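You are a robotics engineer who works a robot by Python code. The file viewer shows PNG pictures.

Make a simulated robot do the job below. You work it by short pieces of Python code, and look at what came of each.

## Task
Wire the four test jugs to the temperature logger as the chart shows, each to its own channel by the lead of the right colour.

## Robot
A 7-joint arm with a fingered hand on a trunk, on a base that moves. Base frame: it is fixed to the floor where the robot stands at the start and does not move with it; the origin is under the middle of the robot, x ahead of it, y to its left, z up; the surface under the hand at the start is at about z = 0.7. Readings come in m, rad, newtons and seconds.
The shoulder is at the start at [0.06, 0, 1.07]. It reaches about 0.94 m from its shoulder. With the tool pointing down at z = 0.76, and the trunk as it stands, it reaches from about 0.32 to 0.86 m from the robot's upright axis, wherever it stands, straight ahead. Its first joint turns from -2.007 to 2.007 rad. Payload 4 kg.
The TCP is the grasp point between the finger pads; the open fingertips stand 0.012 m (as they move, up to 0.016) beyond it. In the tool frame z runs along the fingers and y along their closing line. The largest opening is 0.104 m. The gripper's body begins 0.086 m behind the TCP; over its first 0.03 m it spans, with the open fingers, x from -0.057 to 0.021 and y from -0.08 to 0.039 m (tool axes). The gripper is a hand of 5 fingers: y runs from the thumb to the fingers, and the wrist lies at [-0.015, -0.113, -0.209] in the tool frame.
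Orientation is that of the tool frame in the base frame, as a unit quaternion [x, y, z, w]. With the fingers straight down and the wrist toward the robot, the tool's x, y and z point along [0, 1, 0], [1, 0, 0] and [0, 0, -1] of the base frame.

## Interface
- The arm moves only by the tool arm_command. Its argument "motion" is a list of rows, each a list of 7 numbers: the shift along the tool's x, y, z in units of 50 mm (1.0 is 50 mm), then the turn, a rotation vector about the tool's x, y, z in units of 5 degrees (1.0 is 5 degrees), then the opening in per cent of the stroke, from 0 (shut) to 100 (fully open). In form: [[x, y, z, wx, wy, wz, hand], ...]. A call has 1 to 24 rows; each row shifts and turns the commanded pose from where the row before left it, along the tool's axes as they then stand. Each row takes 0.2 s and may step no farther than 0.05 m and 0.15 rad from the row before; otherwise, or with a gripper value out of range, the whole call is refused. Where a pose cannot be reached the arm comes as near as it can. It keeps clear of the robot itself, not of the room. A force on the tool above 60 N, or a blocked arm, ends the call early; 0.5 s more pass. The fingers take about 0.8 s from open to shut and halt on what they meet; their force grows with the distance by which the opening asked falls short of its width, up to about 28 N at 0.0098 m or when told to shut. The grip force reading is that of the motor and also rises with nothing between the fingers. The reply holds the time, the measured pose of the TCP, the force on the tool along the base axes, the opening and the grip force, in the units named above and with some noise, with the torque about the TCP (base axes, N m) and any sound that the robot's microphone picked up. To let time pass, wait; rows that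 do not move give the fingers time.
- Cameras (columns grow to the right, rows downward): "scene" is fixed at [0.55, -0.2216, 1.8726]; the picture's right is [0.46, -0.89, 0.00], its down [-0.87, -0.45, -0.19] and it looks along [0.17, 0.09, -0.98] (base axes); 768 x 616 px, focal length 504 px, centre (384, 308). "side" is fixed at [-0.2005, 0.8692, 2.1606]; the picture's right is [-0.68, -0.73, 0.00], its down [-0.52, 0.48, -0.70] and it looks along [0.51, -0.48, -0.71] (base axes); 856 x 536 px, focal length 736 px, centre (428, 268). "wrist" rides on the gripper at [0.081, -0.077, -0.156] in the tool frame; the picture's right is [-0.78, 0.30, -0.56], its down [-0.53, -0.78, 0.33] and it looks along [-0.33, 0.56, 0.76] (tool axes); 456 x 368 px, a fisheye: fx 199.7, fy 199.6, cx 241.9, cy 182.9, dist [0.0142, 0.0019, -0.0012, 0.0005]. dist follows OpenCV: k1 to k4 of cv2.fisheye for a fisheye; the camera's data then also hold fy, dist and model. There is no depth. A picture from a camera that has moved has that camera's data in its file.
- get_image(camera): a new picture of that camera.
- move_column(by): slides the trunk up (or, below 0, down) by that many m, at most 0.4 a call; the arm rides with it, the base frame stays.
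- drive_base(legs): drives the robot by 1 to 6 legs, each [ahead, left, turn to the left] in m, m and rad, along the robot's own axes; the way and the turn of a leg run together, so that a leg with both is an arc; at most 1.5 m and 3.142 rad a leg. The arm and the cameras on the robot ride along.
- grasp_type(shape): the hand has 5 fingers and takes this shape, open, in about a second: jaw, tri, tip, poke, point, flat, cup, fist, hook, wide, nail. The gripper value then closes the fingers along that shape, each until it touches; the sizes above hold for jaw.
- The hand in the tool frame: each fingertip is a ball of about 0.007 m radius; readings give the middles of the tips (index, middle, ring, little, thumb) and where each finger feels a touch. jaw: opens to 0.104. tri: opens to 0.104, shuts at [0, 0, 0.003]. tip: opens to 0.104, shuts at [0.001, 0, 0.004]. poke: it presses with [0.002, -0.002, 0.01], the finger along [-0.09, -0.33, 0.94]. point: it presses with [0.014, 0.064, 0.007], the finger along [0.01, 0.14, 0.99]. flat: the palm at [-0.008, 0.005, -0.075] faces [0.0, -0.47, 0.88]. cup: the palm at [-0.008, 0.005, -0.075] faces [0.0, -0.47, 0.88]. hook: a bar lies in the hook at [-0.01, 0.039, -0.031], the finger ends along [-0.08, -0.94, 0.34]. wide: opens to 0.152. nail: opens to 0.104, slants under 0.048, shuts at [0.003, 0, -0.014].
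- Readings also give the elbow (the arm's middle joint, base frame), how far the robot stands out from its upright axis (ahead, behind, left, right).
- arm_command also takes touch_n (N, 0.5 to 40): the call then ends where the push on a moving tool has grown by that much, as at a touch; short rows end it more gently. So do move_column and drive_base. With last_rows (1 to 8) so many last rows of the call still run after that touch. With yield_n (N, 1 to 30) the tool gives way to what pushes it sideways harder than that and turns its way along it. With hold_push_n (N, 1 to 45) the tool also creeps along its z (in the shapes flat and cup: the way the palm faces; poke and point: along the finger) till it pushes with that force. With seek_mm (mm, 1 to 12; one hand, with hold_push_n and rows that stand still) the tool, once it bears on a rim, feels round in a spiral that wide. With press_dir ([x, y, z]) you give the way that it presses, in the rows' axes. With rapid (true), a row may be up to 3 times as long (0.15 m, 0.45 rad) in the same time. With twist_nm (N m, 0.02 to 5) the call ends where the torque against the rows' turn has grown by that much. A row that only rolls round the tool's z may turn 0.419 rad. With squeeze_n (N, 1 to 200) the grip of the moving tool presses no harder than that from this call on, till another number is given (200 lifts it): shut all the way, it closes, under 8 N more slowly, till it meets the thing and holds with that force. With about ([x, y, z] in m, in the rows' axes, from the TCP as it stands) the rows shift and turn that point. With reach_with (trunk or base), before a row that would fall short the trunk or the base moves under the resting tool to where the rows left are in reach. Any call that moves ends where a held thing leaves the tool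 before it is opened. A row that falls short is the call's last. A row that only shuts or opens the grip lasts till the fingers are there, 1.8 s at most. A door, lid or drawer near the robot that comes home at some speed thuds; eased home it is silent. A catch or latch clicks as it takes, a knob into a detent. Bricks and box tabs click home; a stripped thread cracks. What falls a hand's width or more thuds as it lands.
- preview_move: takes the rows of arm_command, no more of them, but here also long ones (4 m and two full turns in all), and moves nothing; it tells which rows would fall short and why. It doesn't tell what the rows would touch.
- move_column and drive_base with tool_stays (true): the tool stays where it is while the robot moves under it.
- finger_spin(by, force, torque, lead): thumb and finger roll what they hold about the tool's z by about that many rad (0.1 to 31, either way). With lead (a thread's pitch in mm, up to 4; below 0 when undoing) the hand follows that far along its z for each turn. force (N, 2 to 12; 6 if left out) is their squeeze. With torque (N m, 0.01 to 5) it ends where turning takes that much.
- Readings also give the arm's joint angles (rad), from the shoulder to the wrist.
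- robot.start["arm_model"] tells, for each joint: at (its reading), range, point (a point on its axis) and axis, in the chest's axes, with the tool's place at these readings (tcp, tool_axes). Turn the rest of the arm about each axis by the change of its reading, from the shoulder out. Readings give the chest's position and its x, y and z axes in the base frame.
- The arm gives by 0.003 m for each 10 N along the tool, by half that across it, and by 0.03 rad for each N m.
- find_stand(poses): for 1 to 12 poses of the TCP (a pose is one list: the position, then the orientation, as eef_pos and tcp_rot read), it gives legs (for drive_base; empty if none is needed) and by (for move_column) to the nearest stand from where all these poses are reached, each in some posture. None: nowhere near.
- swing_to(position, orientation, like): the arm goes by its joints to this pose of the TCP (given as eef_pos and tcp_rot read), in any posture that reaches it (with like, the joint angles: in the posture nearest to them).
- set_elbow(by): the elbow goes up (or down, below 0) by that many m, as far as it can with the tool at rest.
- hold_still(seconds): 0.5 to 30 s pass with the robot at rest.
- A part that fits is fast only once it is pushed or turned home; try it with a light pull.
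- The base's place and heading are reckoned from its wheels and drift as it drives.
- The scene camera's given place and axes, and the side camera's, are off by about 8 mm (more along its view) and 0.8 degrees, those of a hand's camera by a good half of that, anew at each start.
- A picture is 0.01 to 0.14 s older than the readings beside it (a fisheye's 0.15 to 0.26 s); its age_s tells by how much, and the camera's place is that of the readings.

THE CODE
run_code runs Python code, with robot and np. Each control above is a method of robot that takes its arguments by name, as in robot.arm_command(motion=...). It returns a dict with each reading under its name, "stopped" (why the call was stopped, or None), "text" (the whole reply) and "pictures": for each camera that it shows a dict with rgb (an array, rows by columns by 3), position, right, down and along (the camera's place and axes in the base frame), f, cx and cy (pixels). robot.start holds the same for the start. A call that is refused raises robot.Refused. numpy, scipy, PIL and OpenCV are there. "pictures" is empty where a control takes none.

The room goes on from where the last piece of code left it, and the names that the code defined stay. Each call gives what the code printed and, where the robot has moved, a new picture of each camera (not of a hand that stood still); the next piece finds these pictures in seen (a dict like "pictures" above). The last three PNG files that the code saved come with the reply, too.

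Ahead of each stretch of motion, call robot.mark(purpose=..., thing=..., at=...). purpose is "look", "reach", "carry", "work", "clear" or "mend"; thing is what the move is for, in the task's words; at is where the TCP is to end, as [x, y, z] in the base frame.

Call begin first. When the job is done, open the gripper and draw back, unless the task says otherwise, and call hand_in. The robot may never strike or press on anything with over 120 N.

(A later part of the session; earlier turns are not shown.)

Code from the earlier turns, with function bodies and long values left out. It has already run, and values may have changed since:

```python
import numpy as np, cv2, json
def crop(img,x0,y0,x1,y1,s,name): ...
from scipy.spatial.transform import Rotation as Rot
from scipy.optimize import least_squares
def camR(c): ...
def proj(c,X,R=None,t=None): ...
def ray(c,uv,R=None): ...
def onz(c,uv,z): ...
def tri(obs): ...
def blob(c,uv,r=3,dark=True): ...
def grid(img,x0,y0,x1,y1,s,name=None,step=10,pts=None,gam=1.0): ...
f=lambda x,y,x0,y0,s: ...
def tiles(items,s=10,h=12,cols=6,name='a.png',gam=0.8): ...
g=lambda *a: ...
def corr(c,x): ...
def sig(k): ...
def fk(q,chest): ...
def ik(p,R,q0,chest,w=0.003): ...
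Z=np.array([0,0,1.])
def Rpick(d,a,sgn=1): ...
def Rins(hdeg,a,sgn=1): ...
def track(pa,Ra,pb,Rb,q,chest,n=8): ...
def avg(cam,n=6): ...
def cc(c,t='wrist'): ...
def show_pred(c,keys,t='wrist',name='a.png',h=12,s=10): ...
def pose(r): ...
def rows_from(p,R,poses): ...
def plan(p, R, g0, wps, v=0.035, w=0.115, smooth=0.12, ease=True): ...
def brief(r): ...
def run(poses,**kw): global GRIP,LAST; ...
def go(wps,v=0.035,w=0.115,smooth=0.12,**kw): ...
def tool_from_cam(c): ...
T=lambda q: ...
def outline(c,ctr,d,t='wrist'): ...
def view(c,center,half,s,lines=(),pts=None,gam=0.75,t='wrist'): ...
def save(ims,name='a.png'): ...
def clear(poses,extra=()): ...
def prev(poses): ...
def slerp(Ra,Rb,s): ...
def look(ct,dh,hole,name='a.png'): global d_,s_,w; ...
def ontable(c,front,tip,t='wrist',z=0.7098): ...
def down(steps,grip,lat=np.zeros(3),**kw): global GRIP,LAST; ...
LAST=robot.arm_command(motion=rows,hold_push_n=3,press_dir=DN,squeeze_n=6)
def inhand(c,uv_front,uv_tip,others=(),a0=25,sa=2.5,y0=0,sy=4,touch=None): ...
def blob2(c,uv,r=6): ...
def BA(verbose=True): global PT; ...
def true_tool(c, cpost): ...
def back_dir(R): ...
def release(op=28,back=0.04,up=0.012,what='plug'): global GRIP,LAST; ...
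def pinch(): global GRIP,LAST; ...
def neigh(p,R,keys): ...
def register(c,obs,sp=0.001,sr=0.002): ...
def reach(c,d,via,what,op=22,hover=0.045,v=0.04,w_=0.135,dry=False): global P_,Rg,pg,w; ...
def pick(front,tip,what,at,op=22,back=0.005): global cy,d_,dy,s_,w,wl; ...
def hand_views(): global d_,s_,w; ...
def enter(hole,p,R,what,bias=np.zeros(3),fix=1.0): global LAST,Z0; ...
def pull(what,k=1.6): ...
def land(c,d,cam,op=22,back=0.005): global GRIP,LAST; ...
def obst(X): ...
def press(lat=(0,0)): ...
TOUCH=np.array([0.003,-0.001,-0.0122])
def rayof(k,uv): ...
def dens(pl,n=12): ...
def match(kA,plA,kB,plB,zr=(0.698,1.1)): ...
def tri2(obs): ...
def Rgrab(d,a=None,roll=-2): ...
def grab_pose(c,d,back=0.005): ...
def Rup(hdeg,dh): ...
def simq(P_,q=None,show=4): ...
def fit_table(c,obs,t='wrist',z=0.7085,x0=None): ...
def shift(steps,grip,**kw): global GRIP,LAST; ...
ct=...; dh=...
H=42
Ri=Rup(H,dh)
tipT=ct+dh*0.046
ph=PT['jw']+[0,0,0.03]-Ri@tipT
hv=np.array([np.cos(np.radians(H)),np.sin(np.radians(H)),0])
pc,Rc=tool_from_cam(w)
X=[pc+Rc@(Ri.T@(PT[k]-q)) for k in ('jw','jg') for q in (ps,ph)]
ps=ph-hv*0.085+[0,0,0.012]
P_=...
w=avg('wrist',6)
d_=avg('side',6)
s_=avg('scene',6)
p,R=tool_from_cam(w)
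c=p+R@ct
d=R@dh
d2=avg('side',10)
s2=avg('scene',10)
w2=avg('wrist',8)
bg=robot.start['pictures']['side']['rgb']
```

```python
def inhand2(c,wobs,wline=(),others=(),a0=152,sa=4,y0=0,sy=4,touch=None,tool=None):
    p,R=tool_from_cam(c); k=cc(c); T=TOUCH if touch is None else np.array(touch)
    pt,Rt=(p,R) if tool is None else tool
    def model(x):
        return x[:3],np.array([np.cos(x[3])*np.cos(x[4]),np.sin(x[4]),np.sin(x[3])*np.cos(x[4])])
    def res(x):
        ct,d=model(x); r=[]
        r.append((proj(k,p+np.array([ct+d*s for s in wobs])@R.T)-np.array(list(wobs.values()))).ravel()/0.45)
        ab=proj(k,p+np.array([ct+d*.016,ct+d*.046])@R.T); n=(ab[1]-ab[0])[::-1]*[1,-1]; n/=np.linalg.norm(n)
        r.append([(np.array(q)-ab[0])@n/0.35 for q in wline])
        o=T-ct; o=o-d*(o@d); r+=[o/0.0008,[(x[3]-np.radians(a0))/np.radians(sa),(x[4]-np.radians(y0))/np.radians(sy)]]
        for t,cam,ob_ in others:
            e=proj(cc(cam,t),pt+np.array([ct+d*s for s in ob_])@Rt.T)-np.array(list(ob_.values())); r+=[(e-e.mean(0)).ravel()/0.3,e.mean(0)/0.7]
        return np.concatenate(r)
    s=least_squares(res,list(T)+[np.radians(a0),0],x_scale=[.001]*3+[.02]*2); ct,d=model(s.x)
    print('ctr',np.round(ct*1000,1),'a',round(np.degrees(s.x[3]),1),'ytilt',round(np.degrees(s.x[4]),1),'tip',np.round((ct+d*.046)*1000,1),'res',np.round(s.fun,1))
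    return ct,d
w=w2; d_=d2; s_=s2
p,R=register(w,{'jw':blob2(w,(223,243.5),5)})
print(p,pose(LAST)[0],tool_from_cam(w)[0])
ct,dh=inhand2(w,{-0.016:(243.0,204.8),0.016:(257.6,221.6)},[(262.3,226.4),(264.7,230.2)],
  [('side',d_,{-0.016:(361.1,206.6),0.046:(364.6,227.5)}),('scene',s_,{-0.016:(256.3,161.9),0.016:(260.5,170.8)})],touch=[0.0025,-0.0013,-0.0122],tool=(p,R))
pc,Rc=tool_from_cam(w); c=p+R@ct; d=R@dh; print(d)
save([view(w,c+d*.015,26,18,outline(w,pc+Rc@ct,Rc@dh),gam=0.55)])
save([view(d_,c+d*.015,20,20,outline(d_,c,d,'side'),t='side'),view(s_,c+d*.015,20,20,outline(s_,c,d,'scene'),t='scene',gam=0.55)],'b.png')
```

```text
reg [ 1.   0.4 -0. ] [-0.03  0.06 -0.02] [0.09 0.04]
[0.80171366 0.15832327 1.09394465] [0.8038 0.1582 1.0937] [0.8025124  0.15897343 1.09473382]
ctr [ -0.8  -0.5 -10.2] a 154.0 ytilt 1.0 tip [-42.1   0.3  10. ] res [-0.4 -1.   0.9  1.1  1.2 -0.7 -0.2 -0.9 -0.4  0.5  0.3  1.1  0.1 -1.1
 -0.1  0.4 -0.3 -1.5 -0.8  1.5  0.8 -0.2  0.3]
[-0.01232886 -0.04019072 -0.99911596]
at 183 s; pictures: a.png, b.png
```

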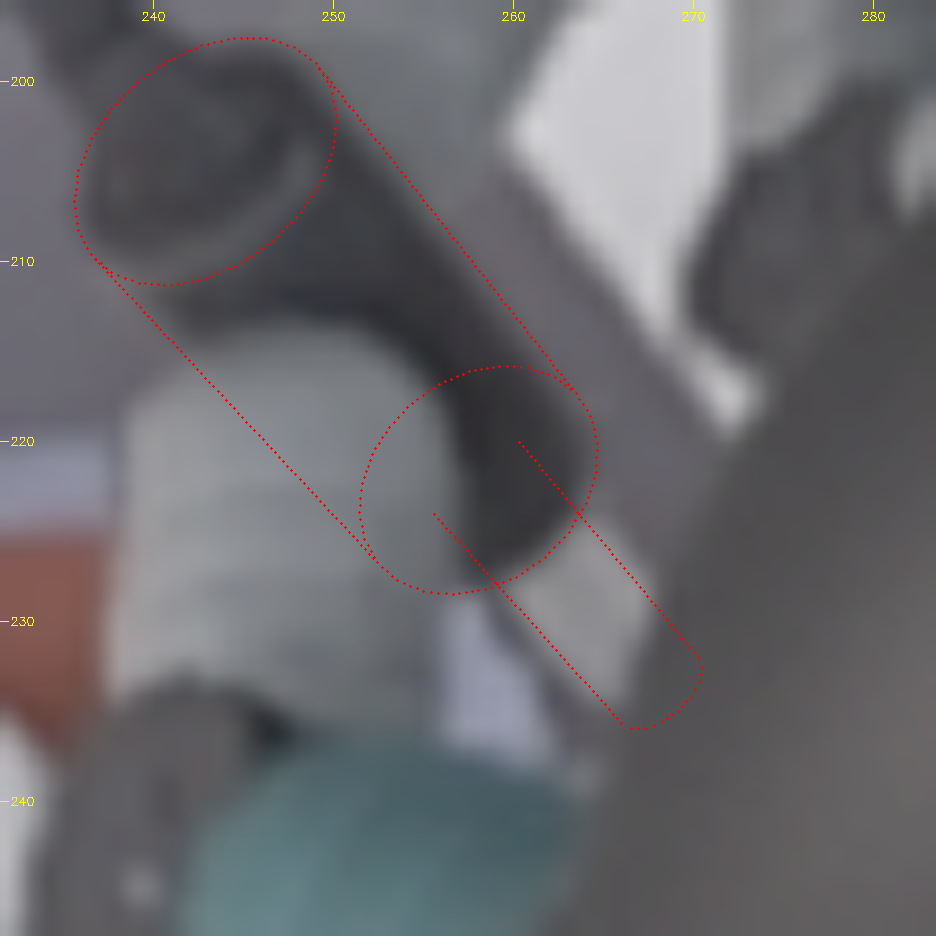

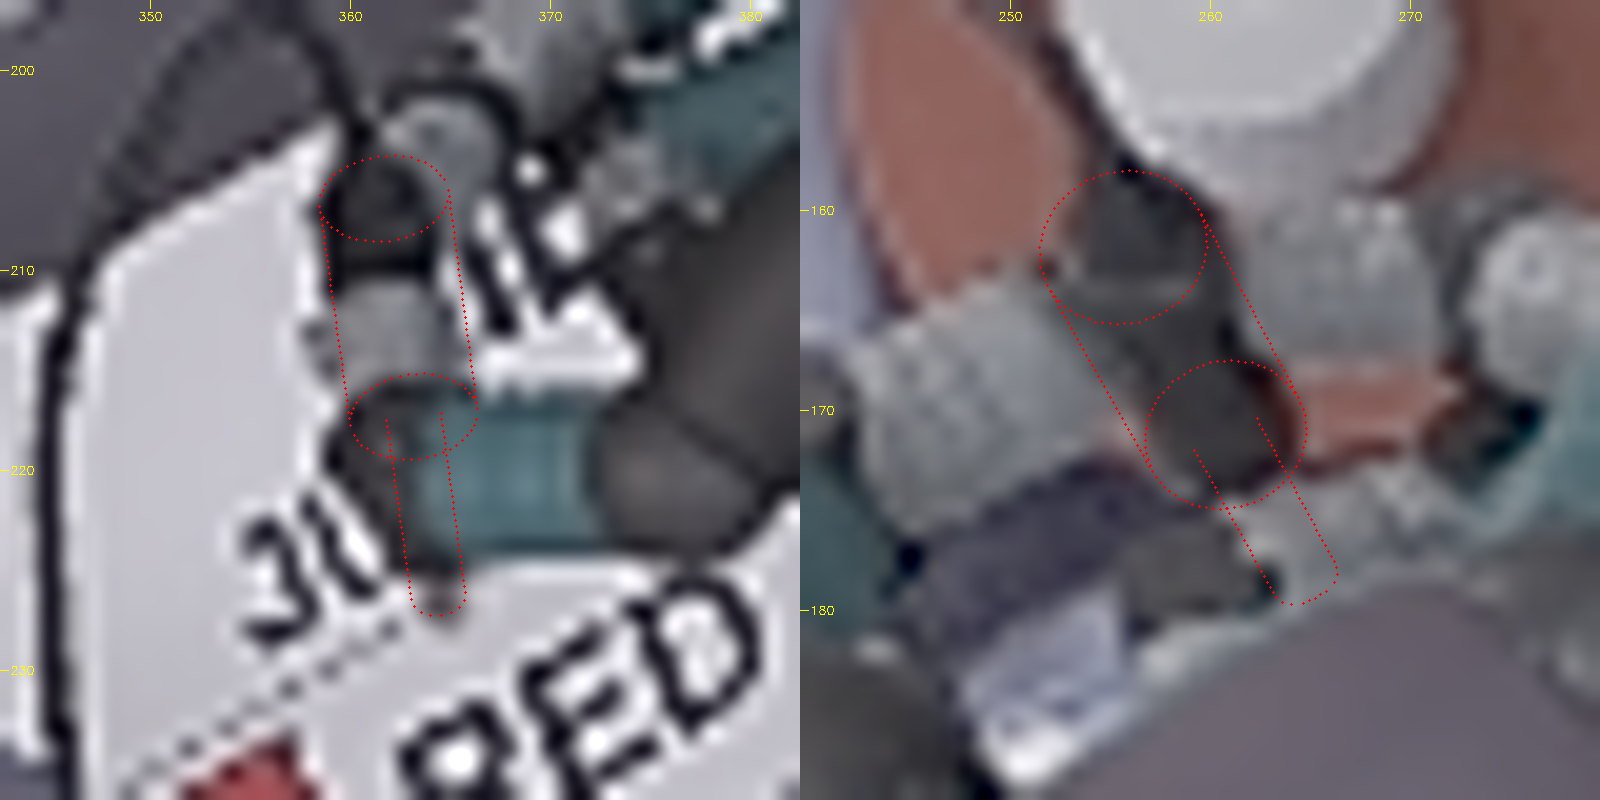

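```python
Ri=Rot.from_rotvec(np.cross(R@dh,-Z)*0.85).as_matrix()@R; tipT=ct+dh*.046
ph=PT['jw']+[0,0,0.015]-Ri@tipT
P_=plan(p,R,0,[(ph+[0,0,0.016]-hv*0.02,Ri,0),(ph,Ri,0)],v=0.025,w=0.12)
clear(P_+[(ph-[0,0,0.047],Ri,0)],[('tip',tipT,.003)])
robot.mark(purpose="carry",thing='black plug to the white jug',at=[float(x) for x in ph])
off_reg=p-tool_from_cam(w)[0]; dR_reg=R@tool_from_cam(w)[1].T
LAST=robot.arm_command(motion=rows_from(p,R,P_)); brief(LAST)
look(ct,dh,PT['jw']); print(off_reg)
```

```text
rows 7 near: {('tip', 'jw'): (-0.003, 6), ('idx', 'jw'): (0.009, 6), ('thb', 'jw'): (0.011, 6), ('mid', 'jw'): (0.012, 6), ('ring', 'jw'): (0.015, 6), ('lit', 'jw'): (0.004, 6), ('mcp4', 'jw'): (0.017, 6)}
t 185.0 pos [0.8681, 0.2174, 1.0649] F [-0.1, -0.2, -0.7] T [0.01, 0.02, -0.05] gap 0.0074 gf 8.0 stop None 
 q [0.248, 1.386, 1.564, 1.363, 0.609, -1.122, -0.499] elbow [0.4918, -0.1447, 1.1362]
  fingertips: [[0.0031, 0.0102, -0.0135], [-0.0087, -0.0021, -0.0586], [-0.0252, -0.0046, -0.0651], [-0.0368, -0.0044, -0.0709], [0.002, -0.0138, -0.0146]]
  touch: [[0.0025, 0.0052, -0.0108], -, -, -, [0.0034, -0.0075, -0.0127]]
  joints allow a turn about the tool's z of: [4.014, -1.571]
tool [0.8684 0.2185 1.0663] tip [0.861  0.2123 1.0241] axis [-0.001 -0.003 -1.   ] tip-hole mm [ 2.2  1.8 16.2]
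[-0.00079874 -0.00065016 -0.00078918]
at 185 s; pictures: scene, wrist, side, a.png, b.png
```

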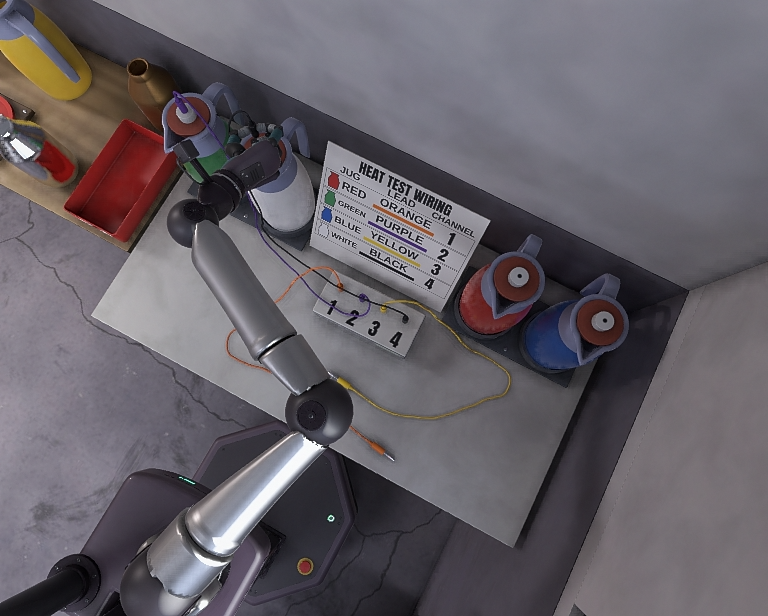

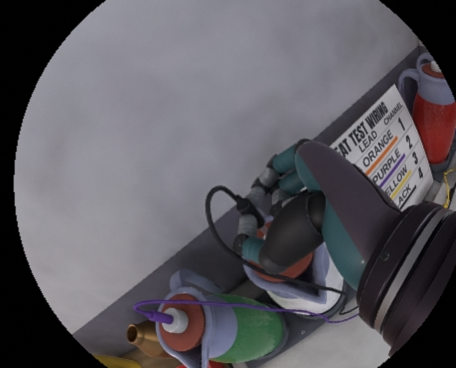

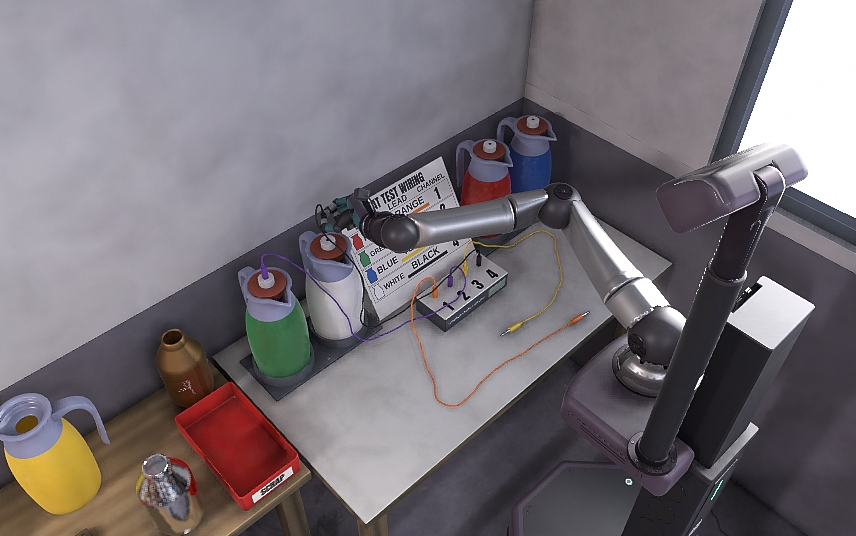

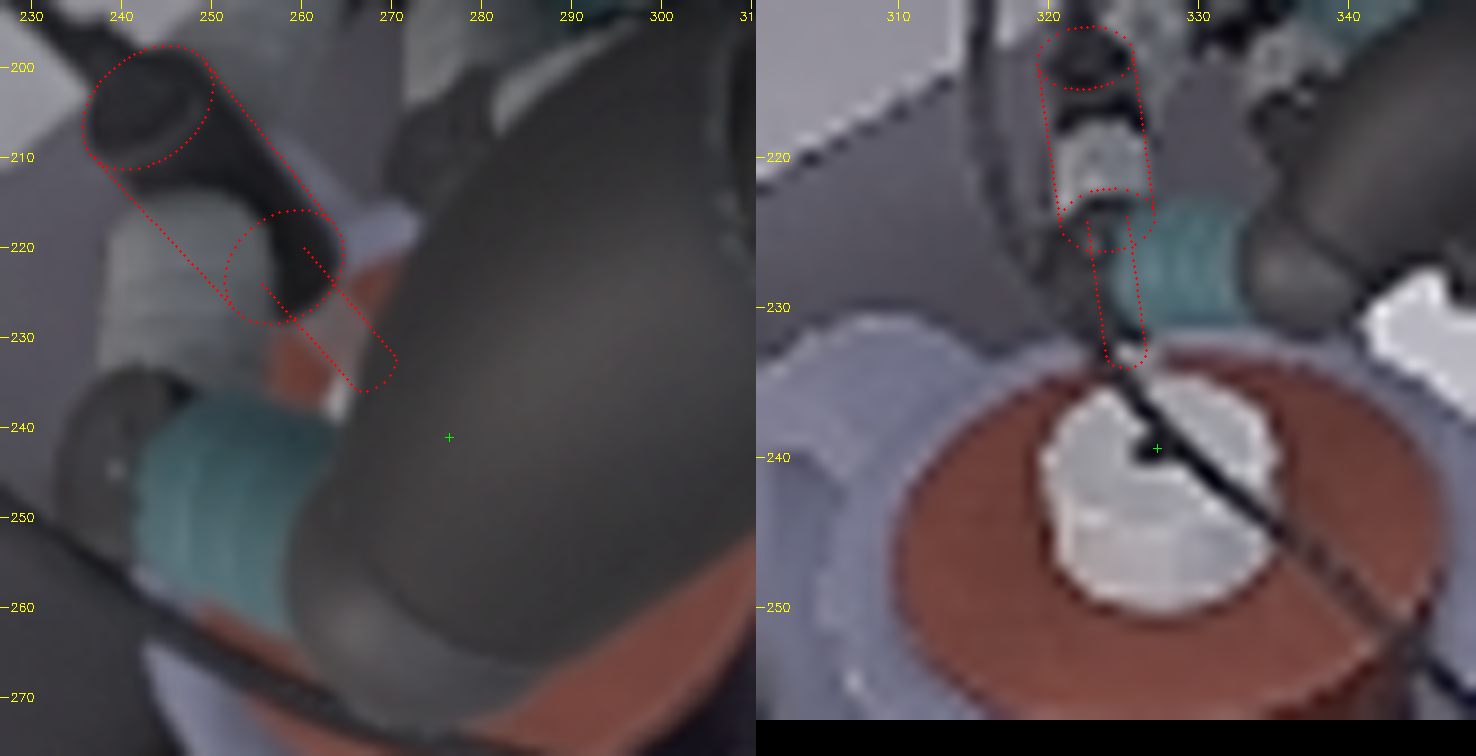

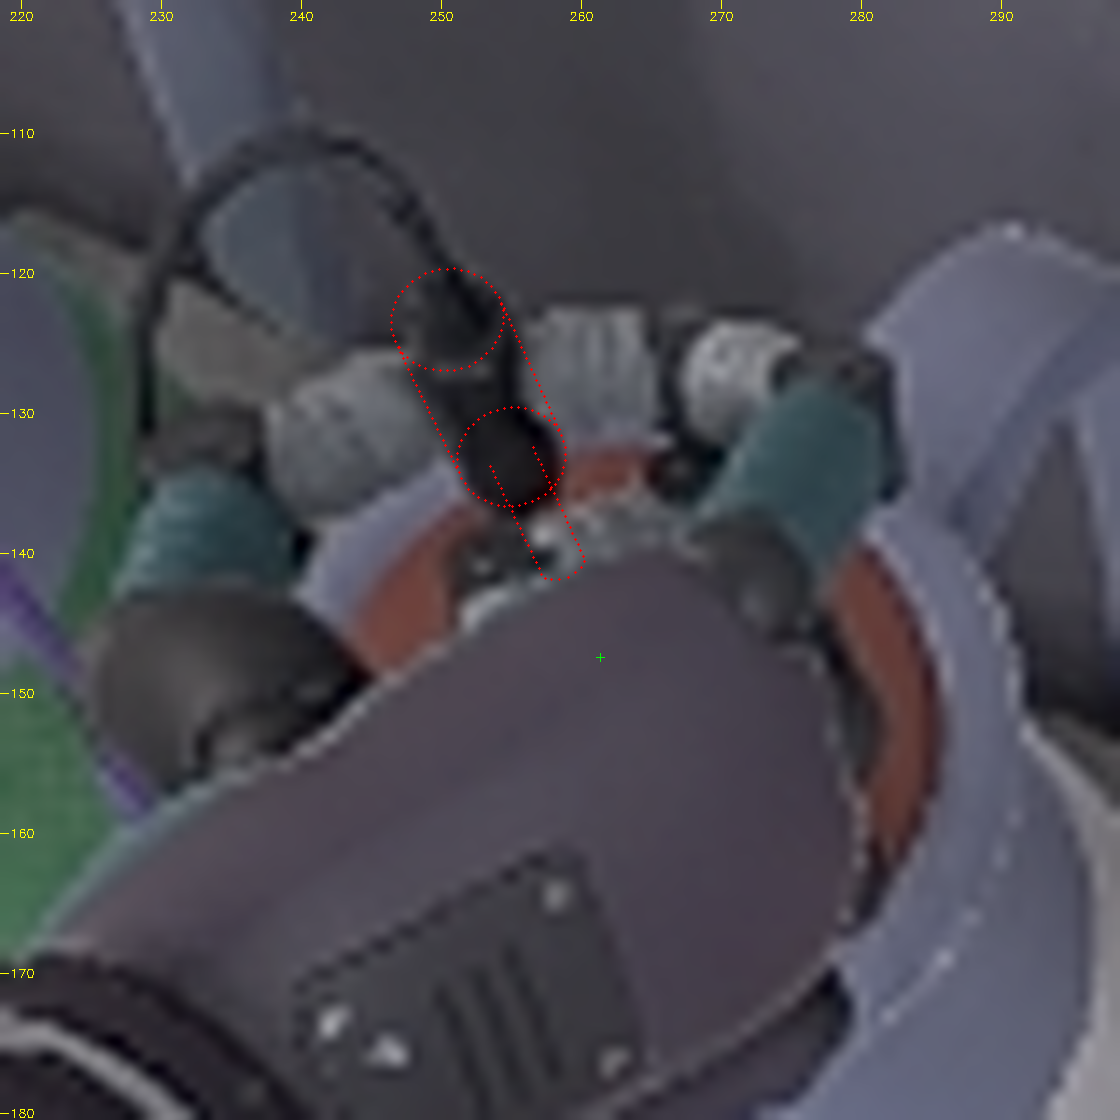

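```python
kw_=cc(w,'wrist'); kd=cc(d_,'side')
C_=match(kw_,[(209,225),(220,240),(230,249),(245,261),(262,271),(290,282),(320,289)],kd,[(316,208),(315,218),(318,227),(324,234),(330,240),(338,247),(346,255),(353,266),(360,285)],zr=(0.9,1.2))
print(np.round(np.hypot(*(C_-PT['jw'])[:,:2].T),3))
save([grid(d_['rgb'],312,222,340,250,30,gam=0.7,step=2,pts=proj(kd,np.array([PT['jw']+[0,0,0.0154],PT['jw']])))],'a.png')
```

```text
(209, 225) [0.845 0.241 1.107] 0.2
(220, 240) [0.841 0.243 1.092] 0.5
(230, 249) [0.837 0.243 1.08 ] 0.5
(245, 261) [0.826 0.24  1.069] 0.6
(262, 271) [0.815 0.235 1.058] 0.2
(290, 282) [0.8   0.224 1.036] 0.4
(320, 289) [0.786 0.208 0.997] 0.5
[0.033 0.038 0.039 0.044 0.05  0.06  0.072]
at 185 s; pictures: a.png
```

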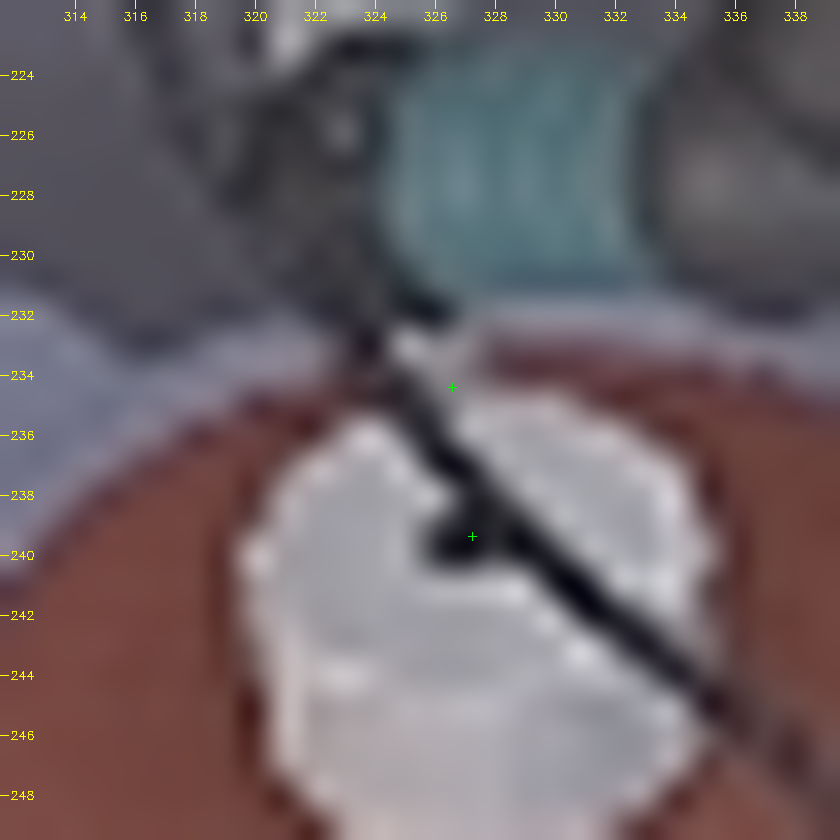

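```python
pc,Rc=tool_from_cam(w); p=pc+off_reg+[-0.0002,-0.0002,0]; R=dR_reg@Rc
what='black plug into the white jug'
dep=enter(PT['jw'],p,R,what,fix=0.5)
look(ct,dh,PT['jw'])
```

```text
tip off mm [ 1.2  1.  15.4]
t 187.2 pos [0.8665, 0.2163, 1.0398] F [1.7, -0.5, 1.7] T [-0.05, -0.03, 0.04] gap 0.0075 gf 8.2 stop None 
 q [0.255, 1.422, 1.543, 1.384, 0.56, -1.119, -0.463] elbow [0.4961, -0.1471, 1.1183]
  fingertips: [[0.0031, 0.0102, -0.0135], [-0.0087, -0.0021, -0.0586], [-0.0252, -0.0046, -0.0651], [-0.0368, -0.0044, -0.0709], [0.002, -0.0138, -0.0146]]
  touch: [[0.0019, 0.0048, -0.0114], -, -, -, [0.0027, -0.0077, -0.0129]]
  joints allow a turn about the tool's z of: [3.84, -1.571]
depth 0.01
tool [0.8688 0.2171 1.0408] tip [0.8615 0.2109 0.9986] axis [ 0.001 -0.003 -1.   ] tip-hole mm [ 2.7  0.4 -9.3]
at 187 s; pictures: scene, wrist, side, a.png, b.png
```

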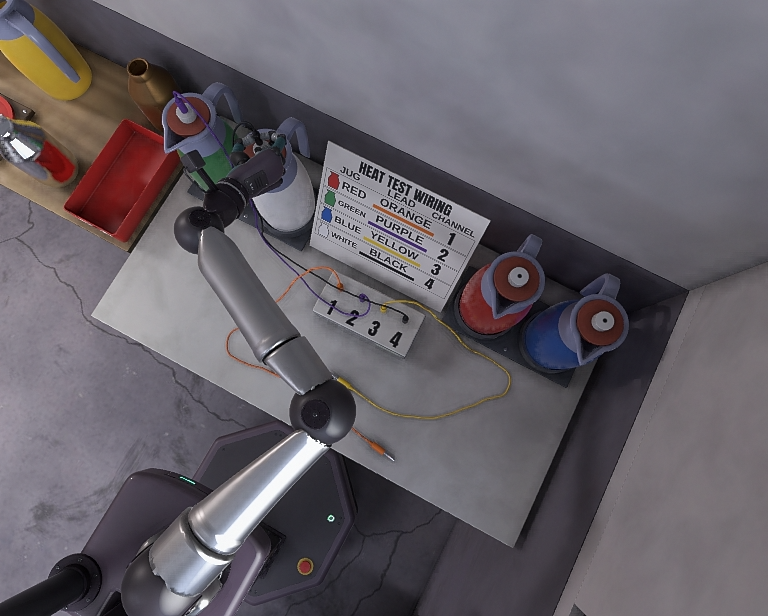

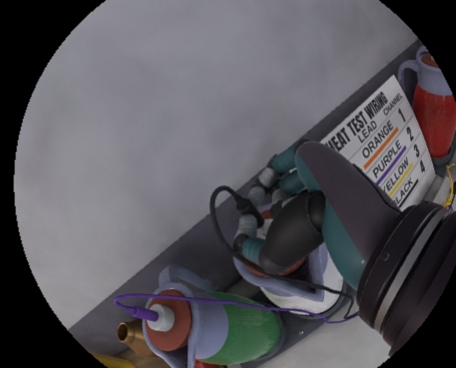

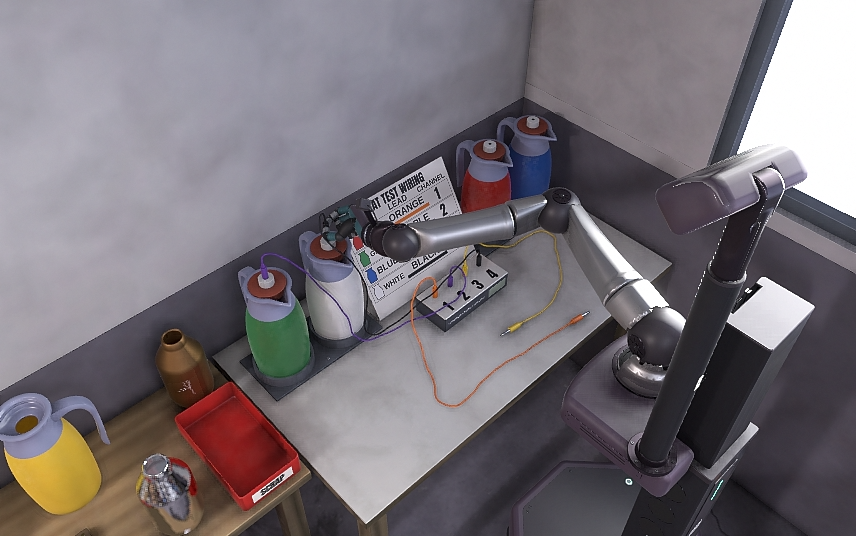

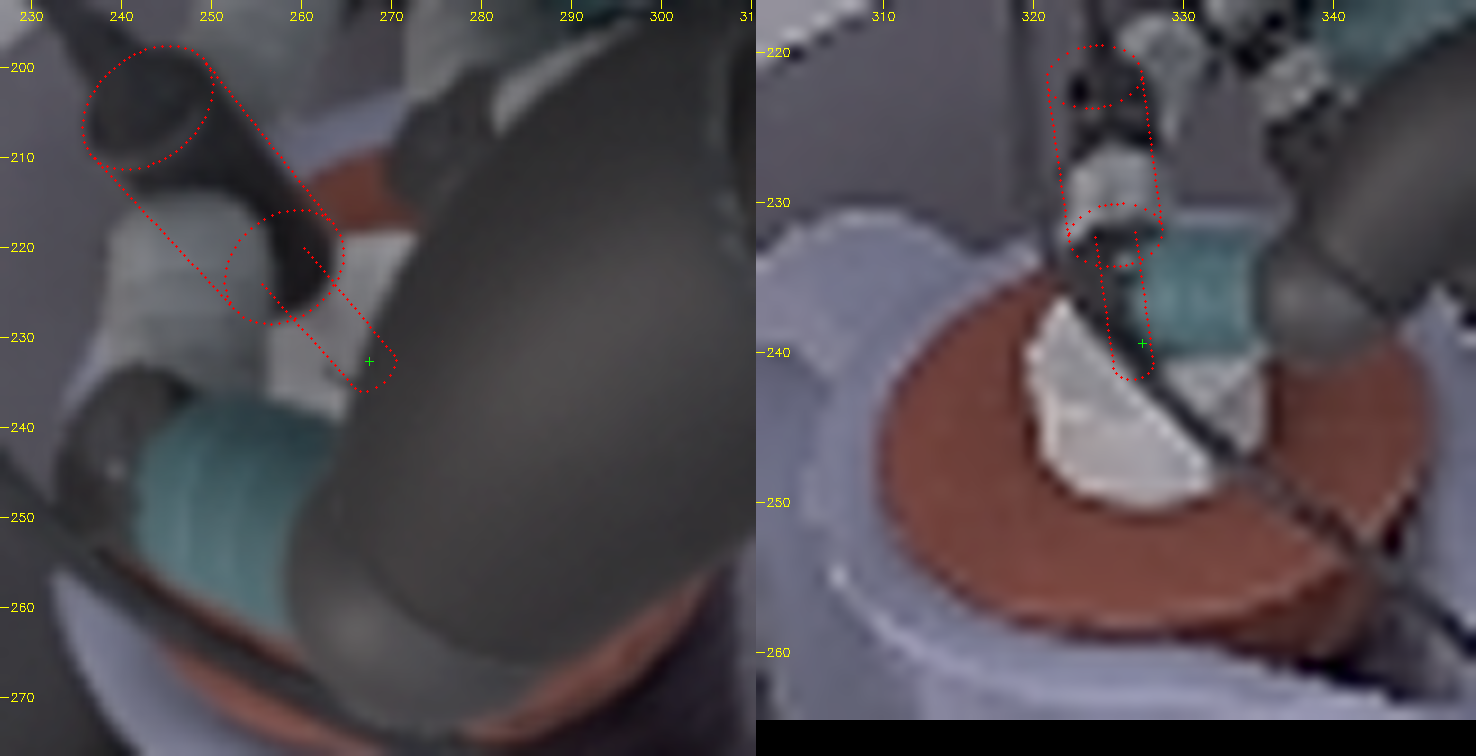

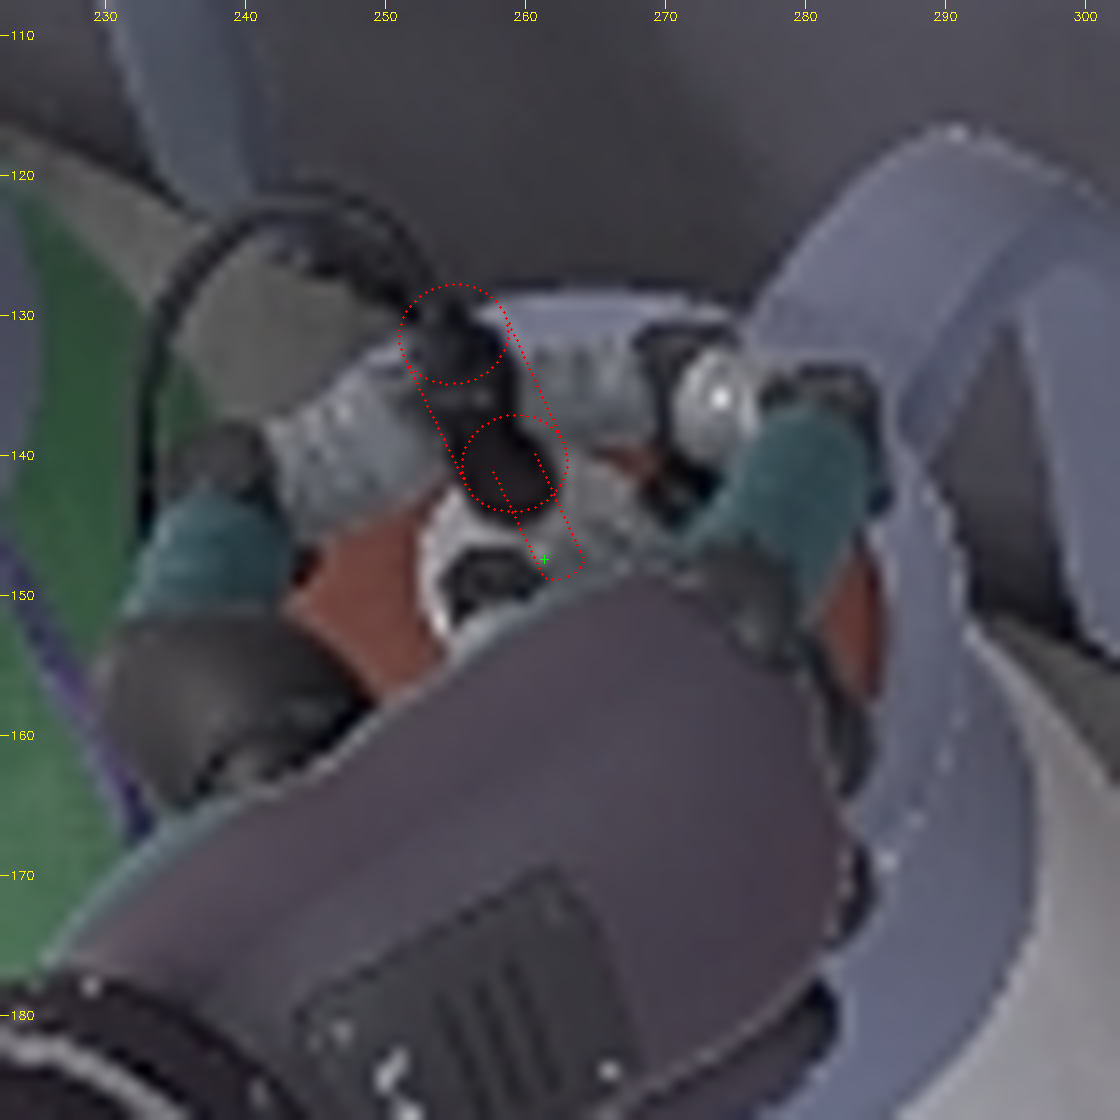

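```python
press(lat=(0.0002,0.0))
if 'snap' in LAST['text']:
    pull(what)
look(ct,dh,PT['jw'])
```

```text
t 190.7 pos [0.8657, 0.2155, 1.0167] F [-0.7, -0.8, 2.2] T [-0.04, -0.02, 0.0] gap 0.0063 gf 26.8 stop stopped in row 15: the force on the tool changed by as much as was asked; the commanded pose now lies on the row's line, as far along as the tool got 
 q [0.253, 1.447, 1.508, 1.388, 0.527, -1.108, -0.424] elbow [0.4973, -0.1473, 1.1128]
  fingertips: [[0.0043, 0.0105, -0.0132], [-0.0087, -0.0021, -0.0586], [-0.0252, -0.0046, -0.0651], [-0.0368, -0.0044, -0.0709], [0.0049, -0.0133, -0.0152]]
  touch: [[0.0003, 0.0054, -0.0096], -, -, -, [0.0036, -0.0085, -0.0108]]
  joints allow a turn about the tool's z of: [3.665, -6.283]
  heard: snap
  stopped in row 15: the force on the tool changed by as much as was asked; the commanded pose now lies on the row's line, as far along as the tool got
depth 0.0331
t 192.0 pos [0.8674, 0.217, 1.0202] F [-0.8, 1.5, -2.9] T [0.02, -0.07, -0.02] gap 0.0056 gf 26.9 stop None 
 q [0.253, 1.443, 1.51, 1.389, 0.531, -1.107, -0.422] elbow [0.4953, -0.1482, 1.1135]
  mean force: [-1.65, 0.5, -3.07]
  fingertips: [[0.0042, 0.0091, -0.0119], [-0.0087, -0.0021, -0.0586], [-0.0246, -0.0049, -0.066], [-0.0373, -0.0059, -0.0715], [0.0034, -0.0128, -0.0141]]
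  touch: [[0.0011, 0.0046, -0.0087], -, -, -, [0.0001, -0.0084, -0.0092]]
  joints allow a turn about the tool's z of: [3.665, -6.283]
tool [0.8671 0.2176 1.0204] tip [0.8598 0.2114 0.9782] axis [ 0.    -0.004 -1.   ] tip-hole mm [  0.9   0.9 -29.7]
at 192 s; pictures: scene, wrist, side, a.png, b.png
```

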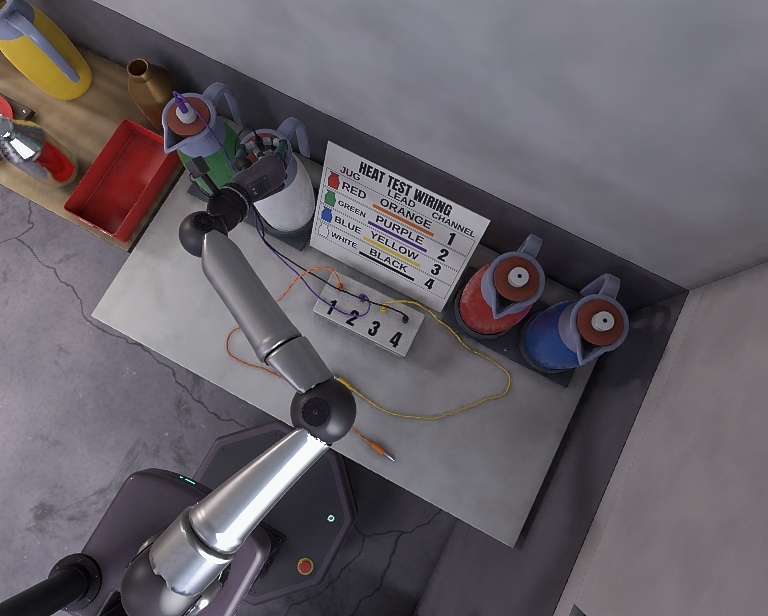

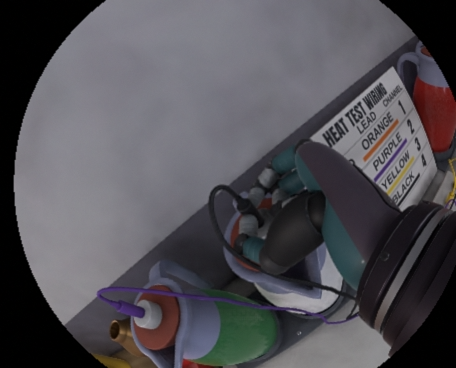

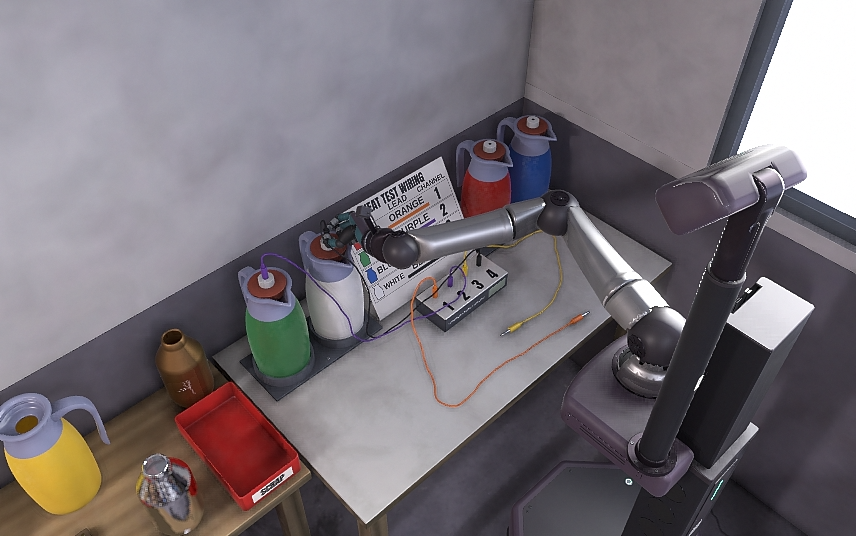

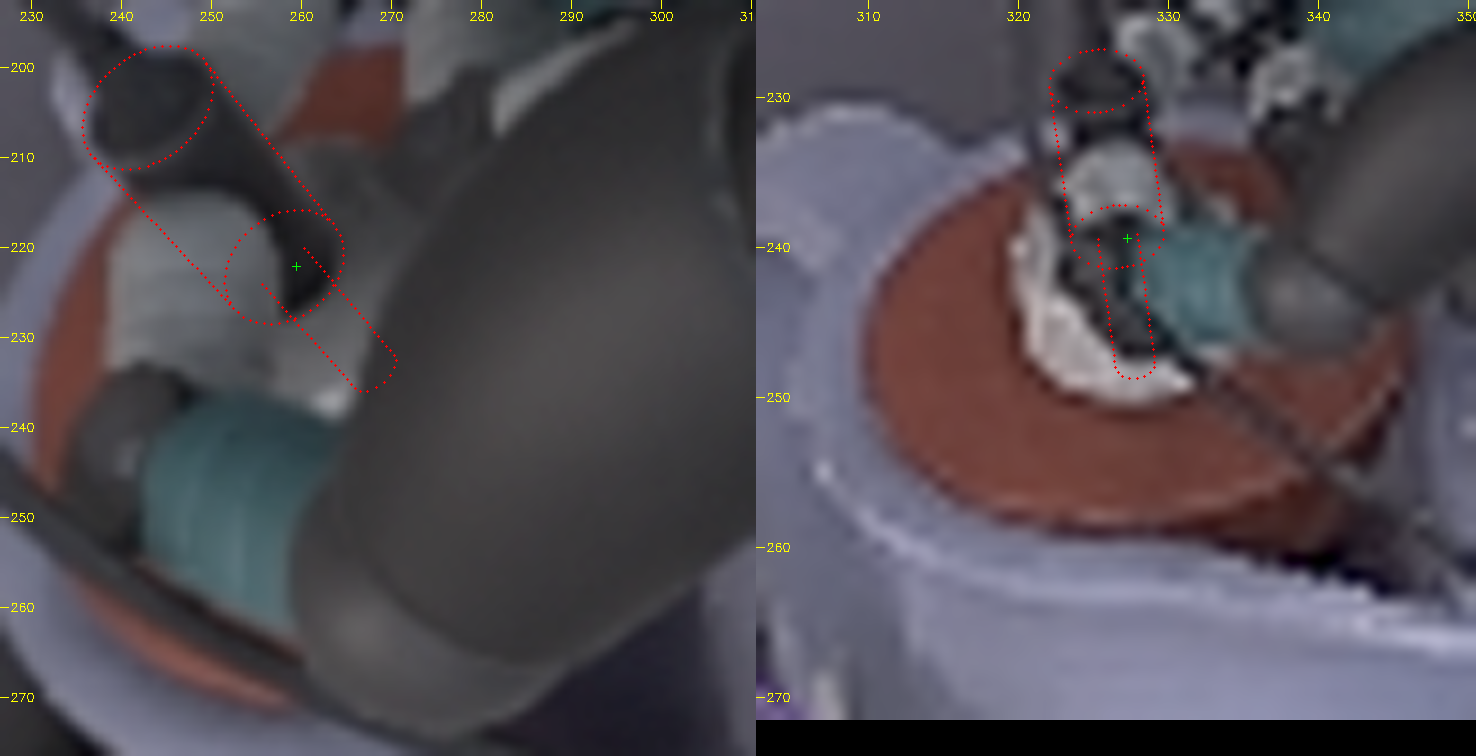

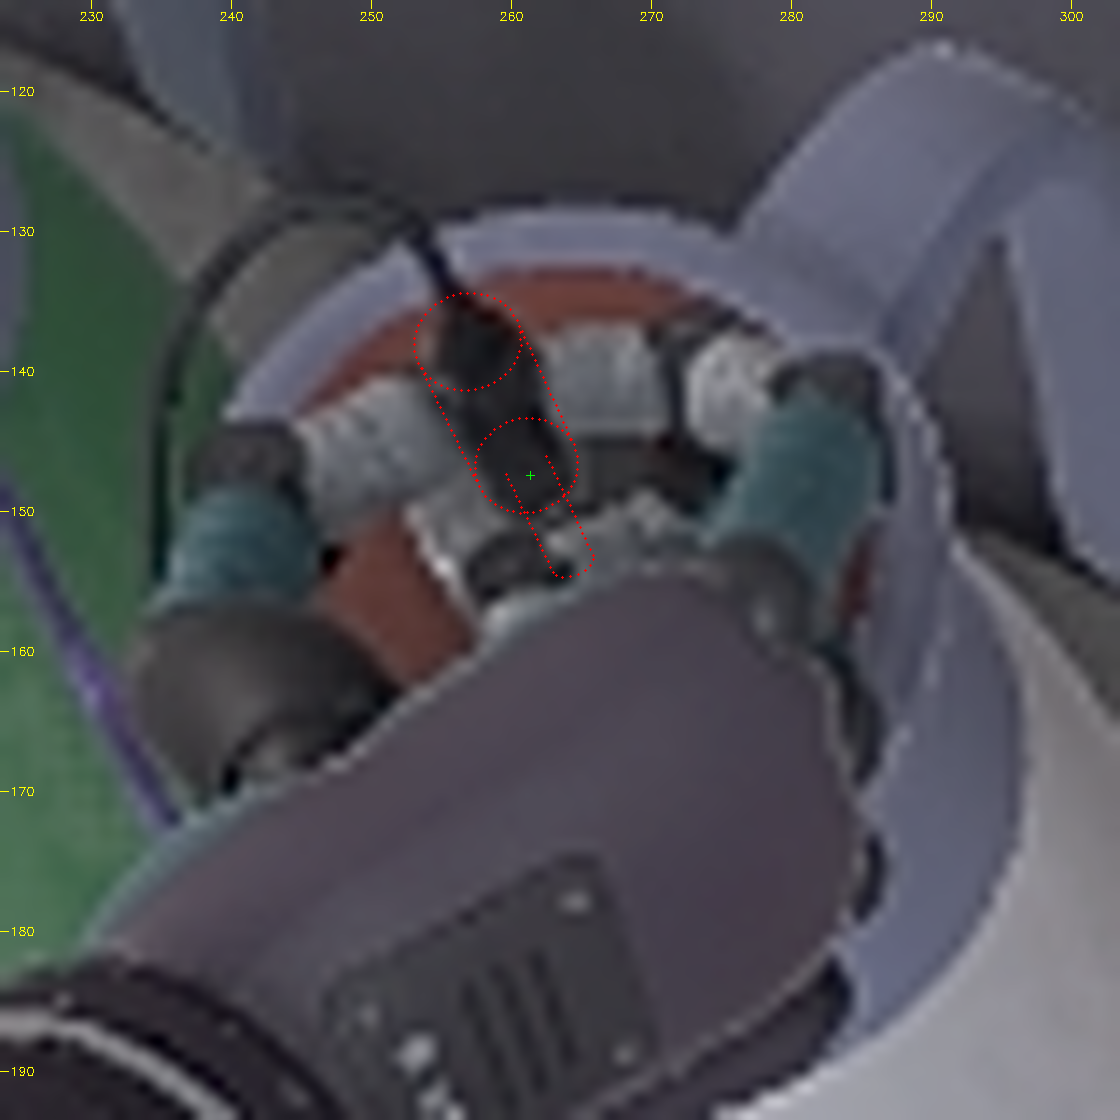

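```python
release(op=24,back=0.055,up=0.018,what='black plug in the white jug')
w=avg('wrist',5); s_=avg('scene',6); d_=avg('side',6)
save([grid(w['rgb'],170,160,350,340,5,gam=0.7),grid(d_['rgb'],300,195,390,285,10,gam=0.7)],'a.png')
save([grid(d_['rgb'],490,305,540,345,18,gam=0.75),grid(d_['rgb'],555,295,605,335,18,gam=0.75)],'b.png')
save([grid(s_['rgb'],315,355,405,470,9,gam=0.75)],'c.png')
```

```text
t 194.0 pos [0.8262, 0.1786, 1.0392] F [0.1, -0.5, -1.3] T [0.01, -0.03, 0.03] gap 0.0254 gf 0.2 stop None 
 q [0.398, 1.4, 1.552, 1.599, 0.56, -1.175, -0.408] elbow [0.4763, -0.1942, 1.1293]
  fingertips: [[0.0018, 0.0206, -0.0145], [-0.0082, -0.0037, -0.0473], [-0.0254, -0.0067, -0.0563], [-0.0375, -0.0081, -0.0626], [0.0029, -0.0208, -0.0148]]
  joints allow a turn about the tool's z of: [3.491, -6.283]
 rows 4 err mm [-0.7 -1.2  1. ] deg [-0.24  0.18  0.05]
at 194 s; pictures: scene, wrist, side, a.png, b.png, c.png
```

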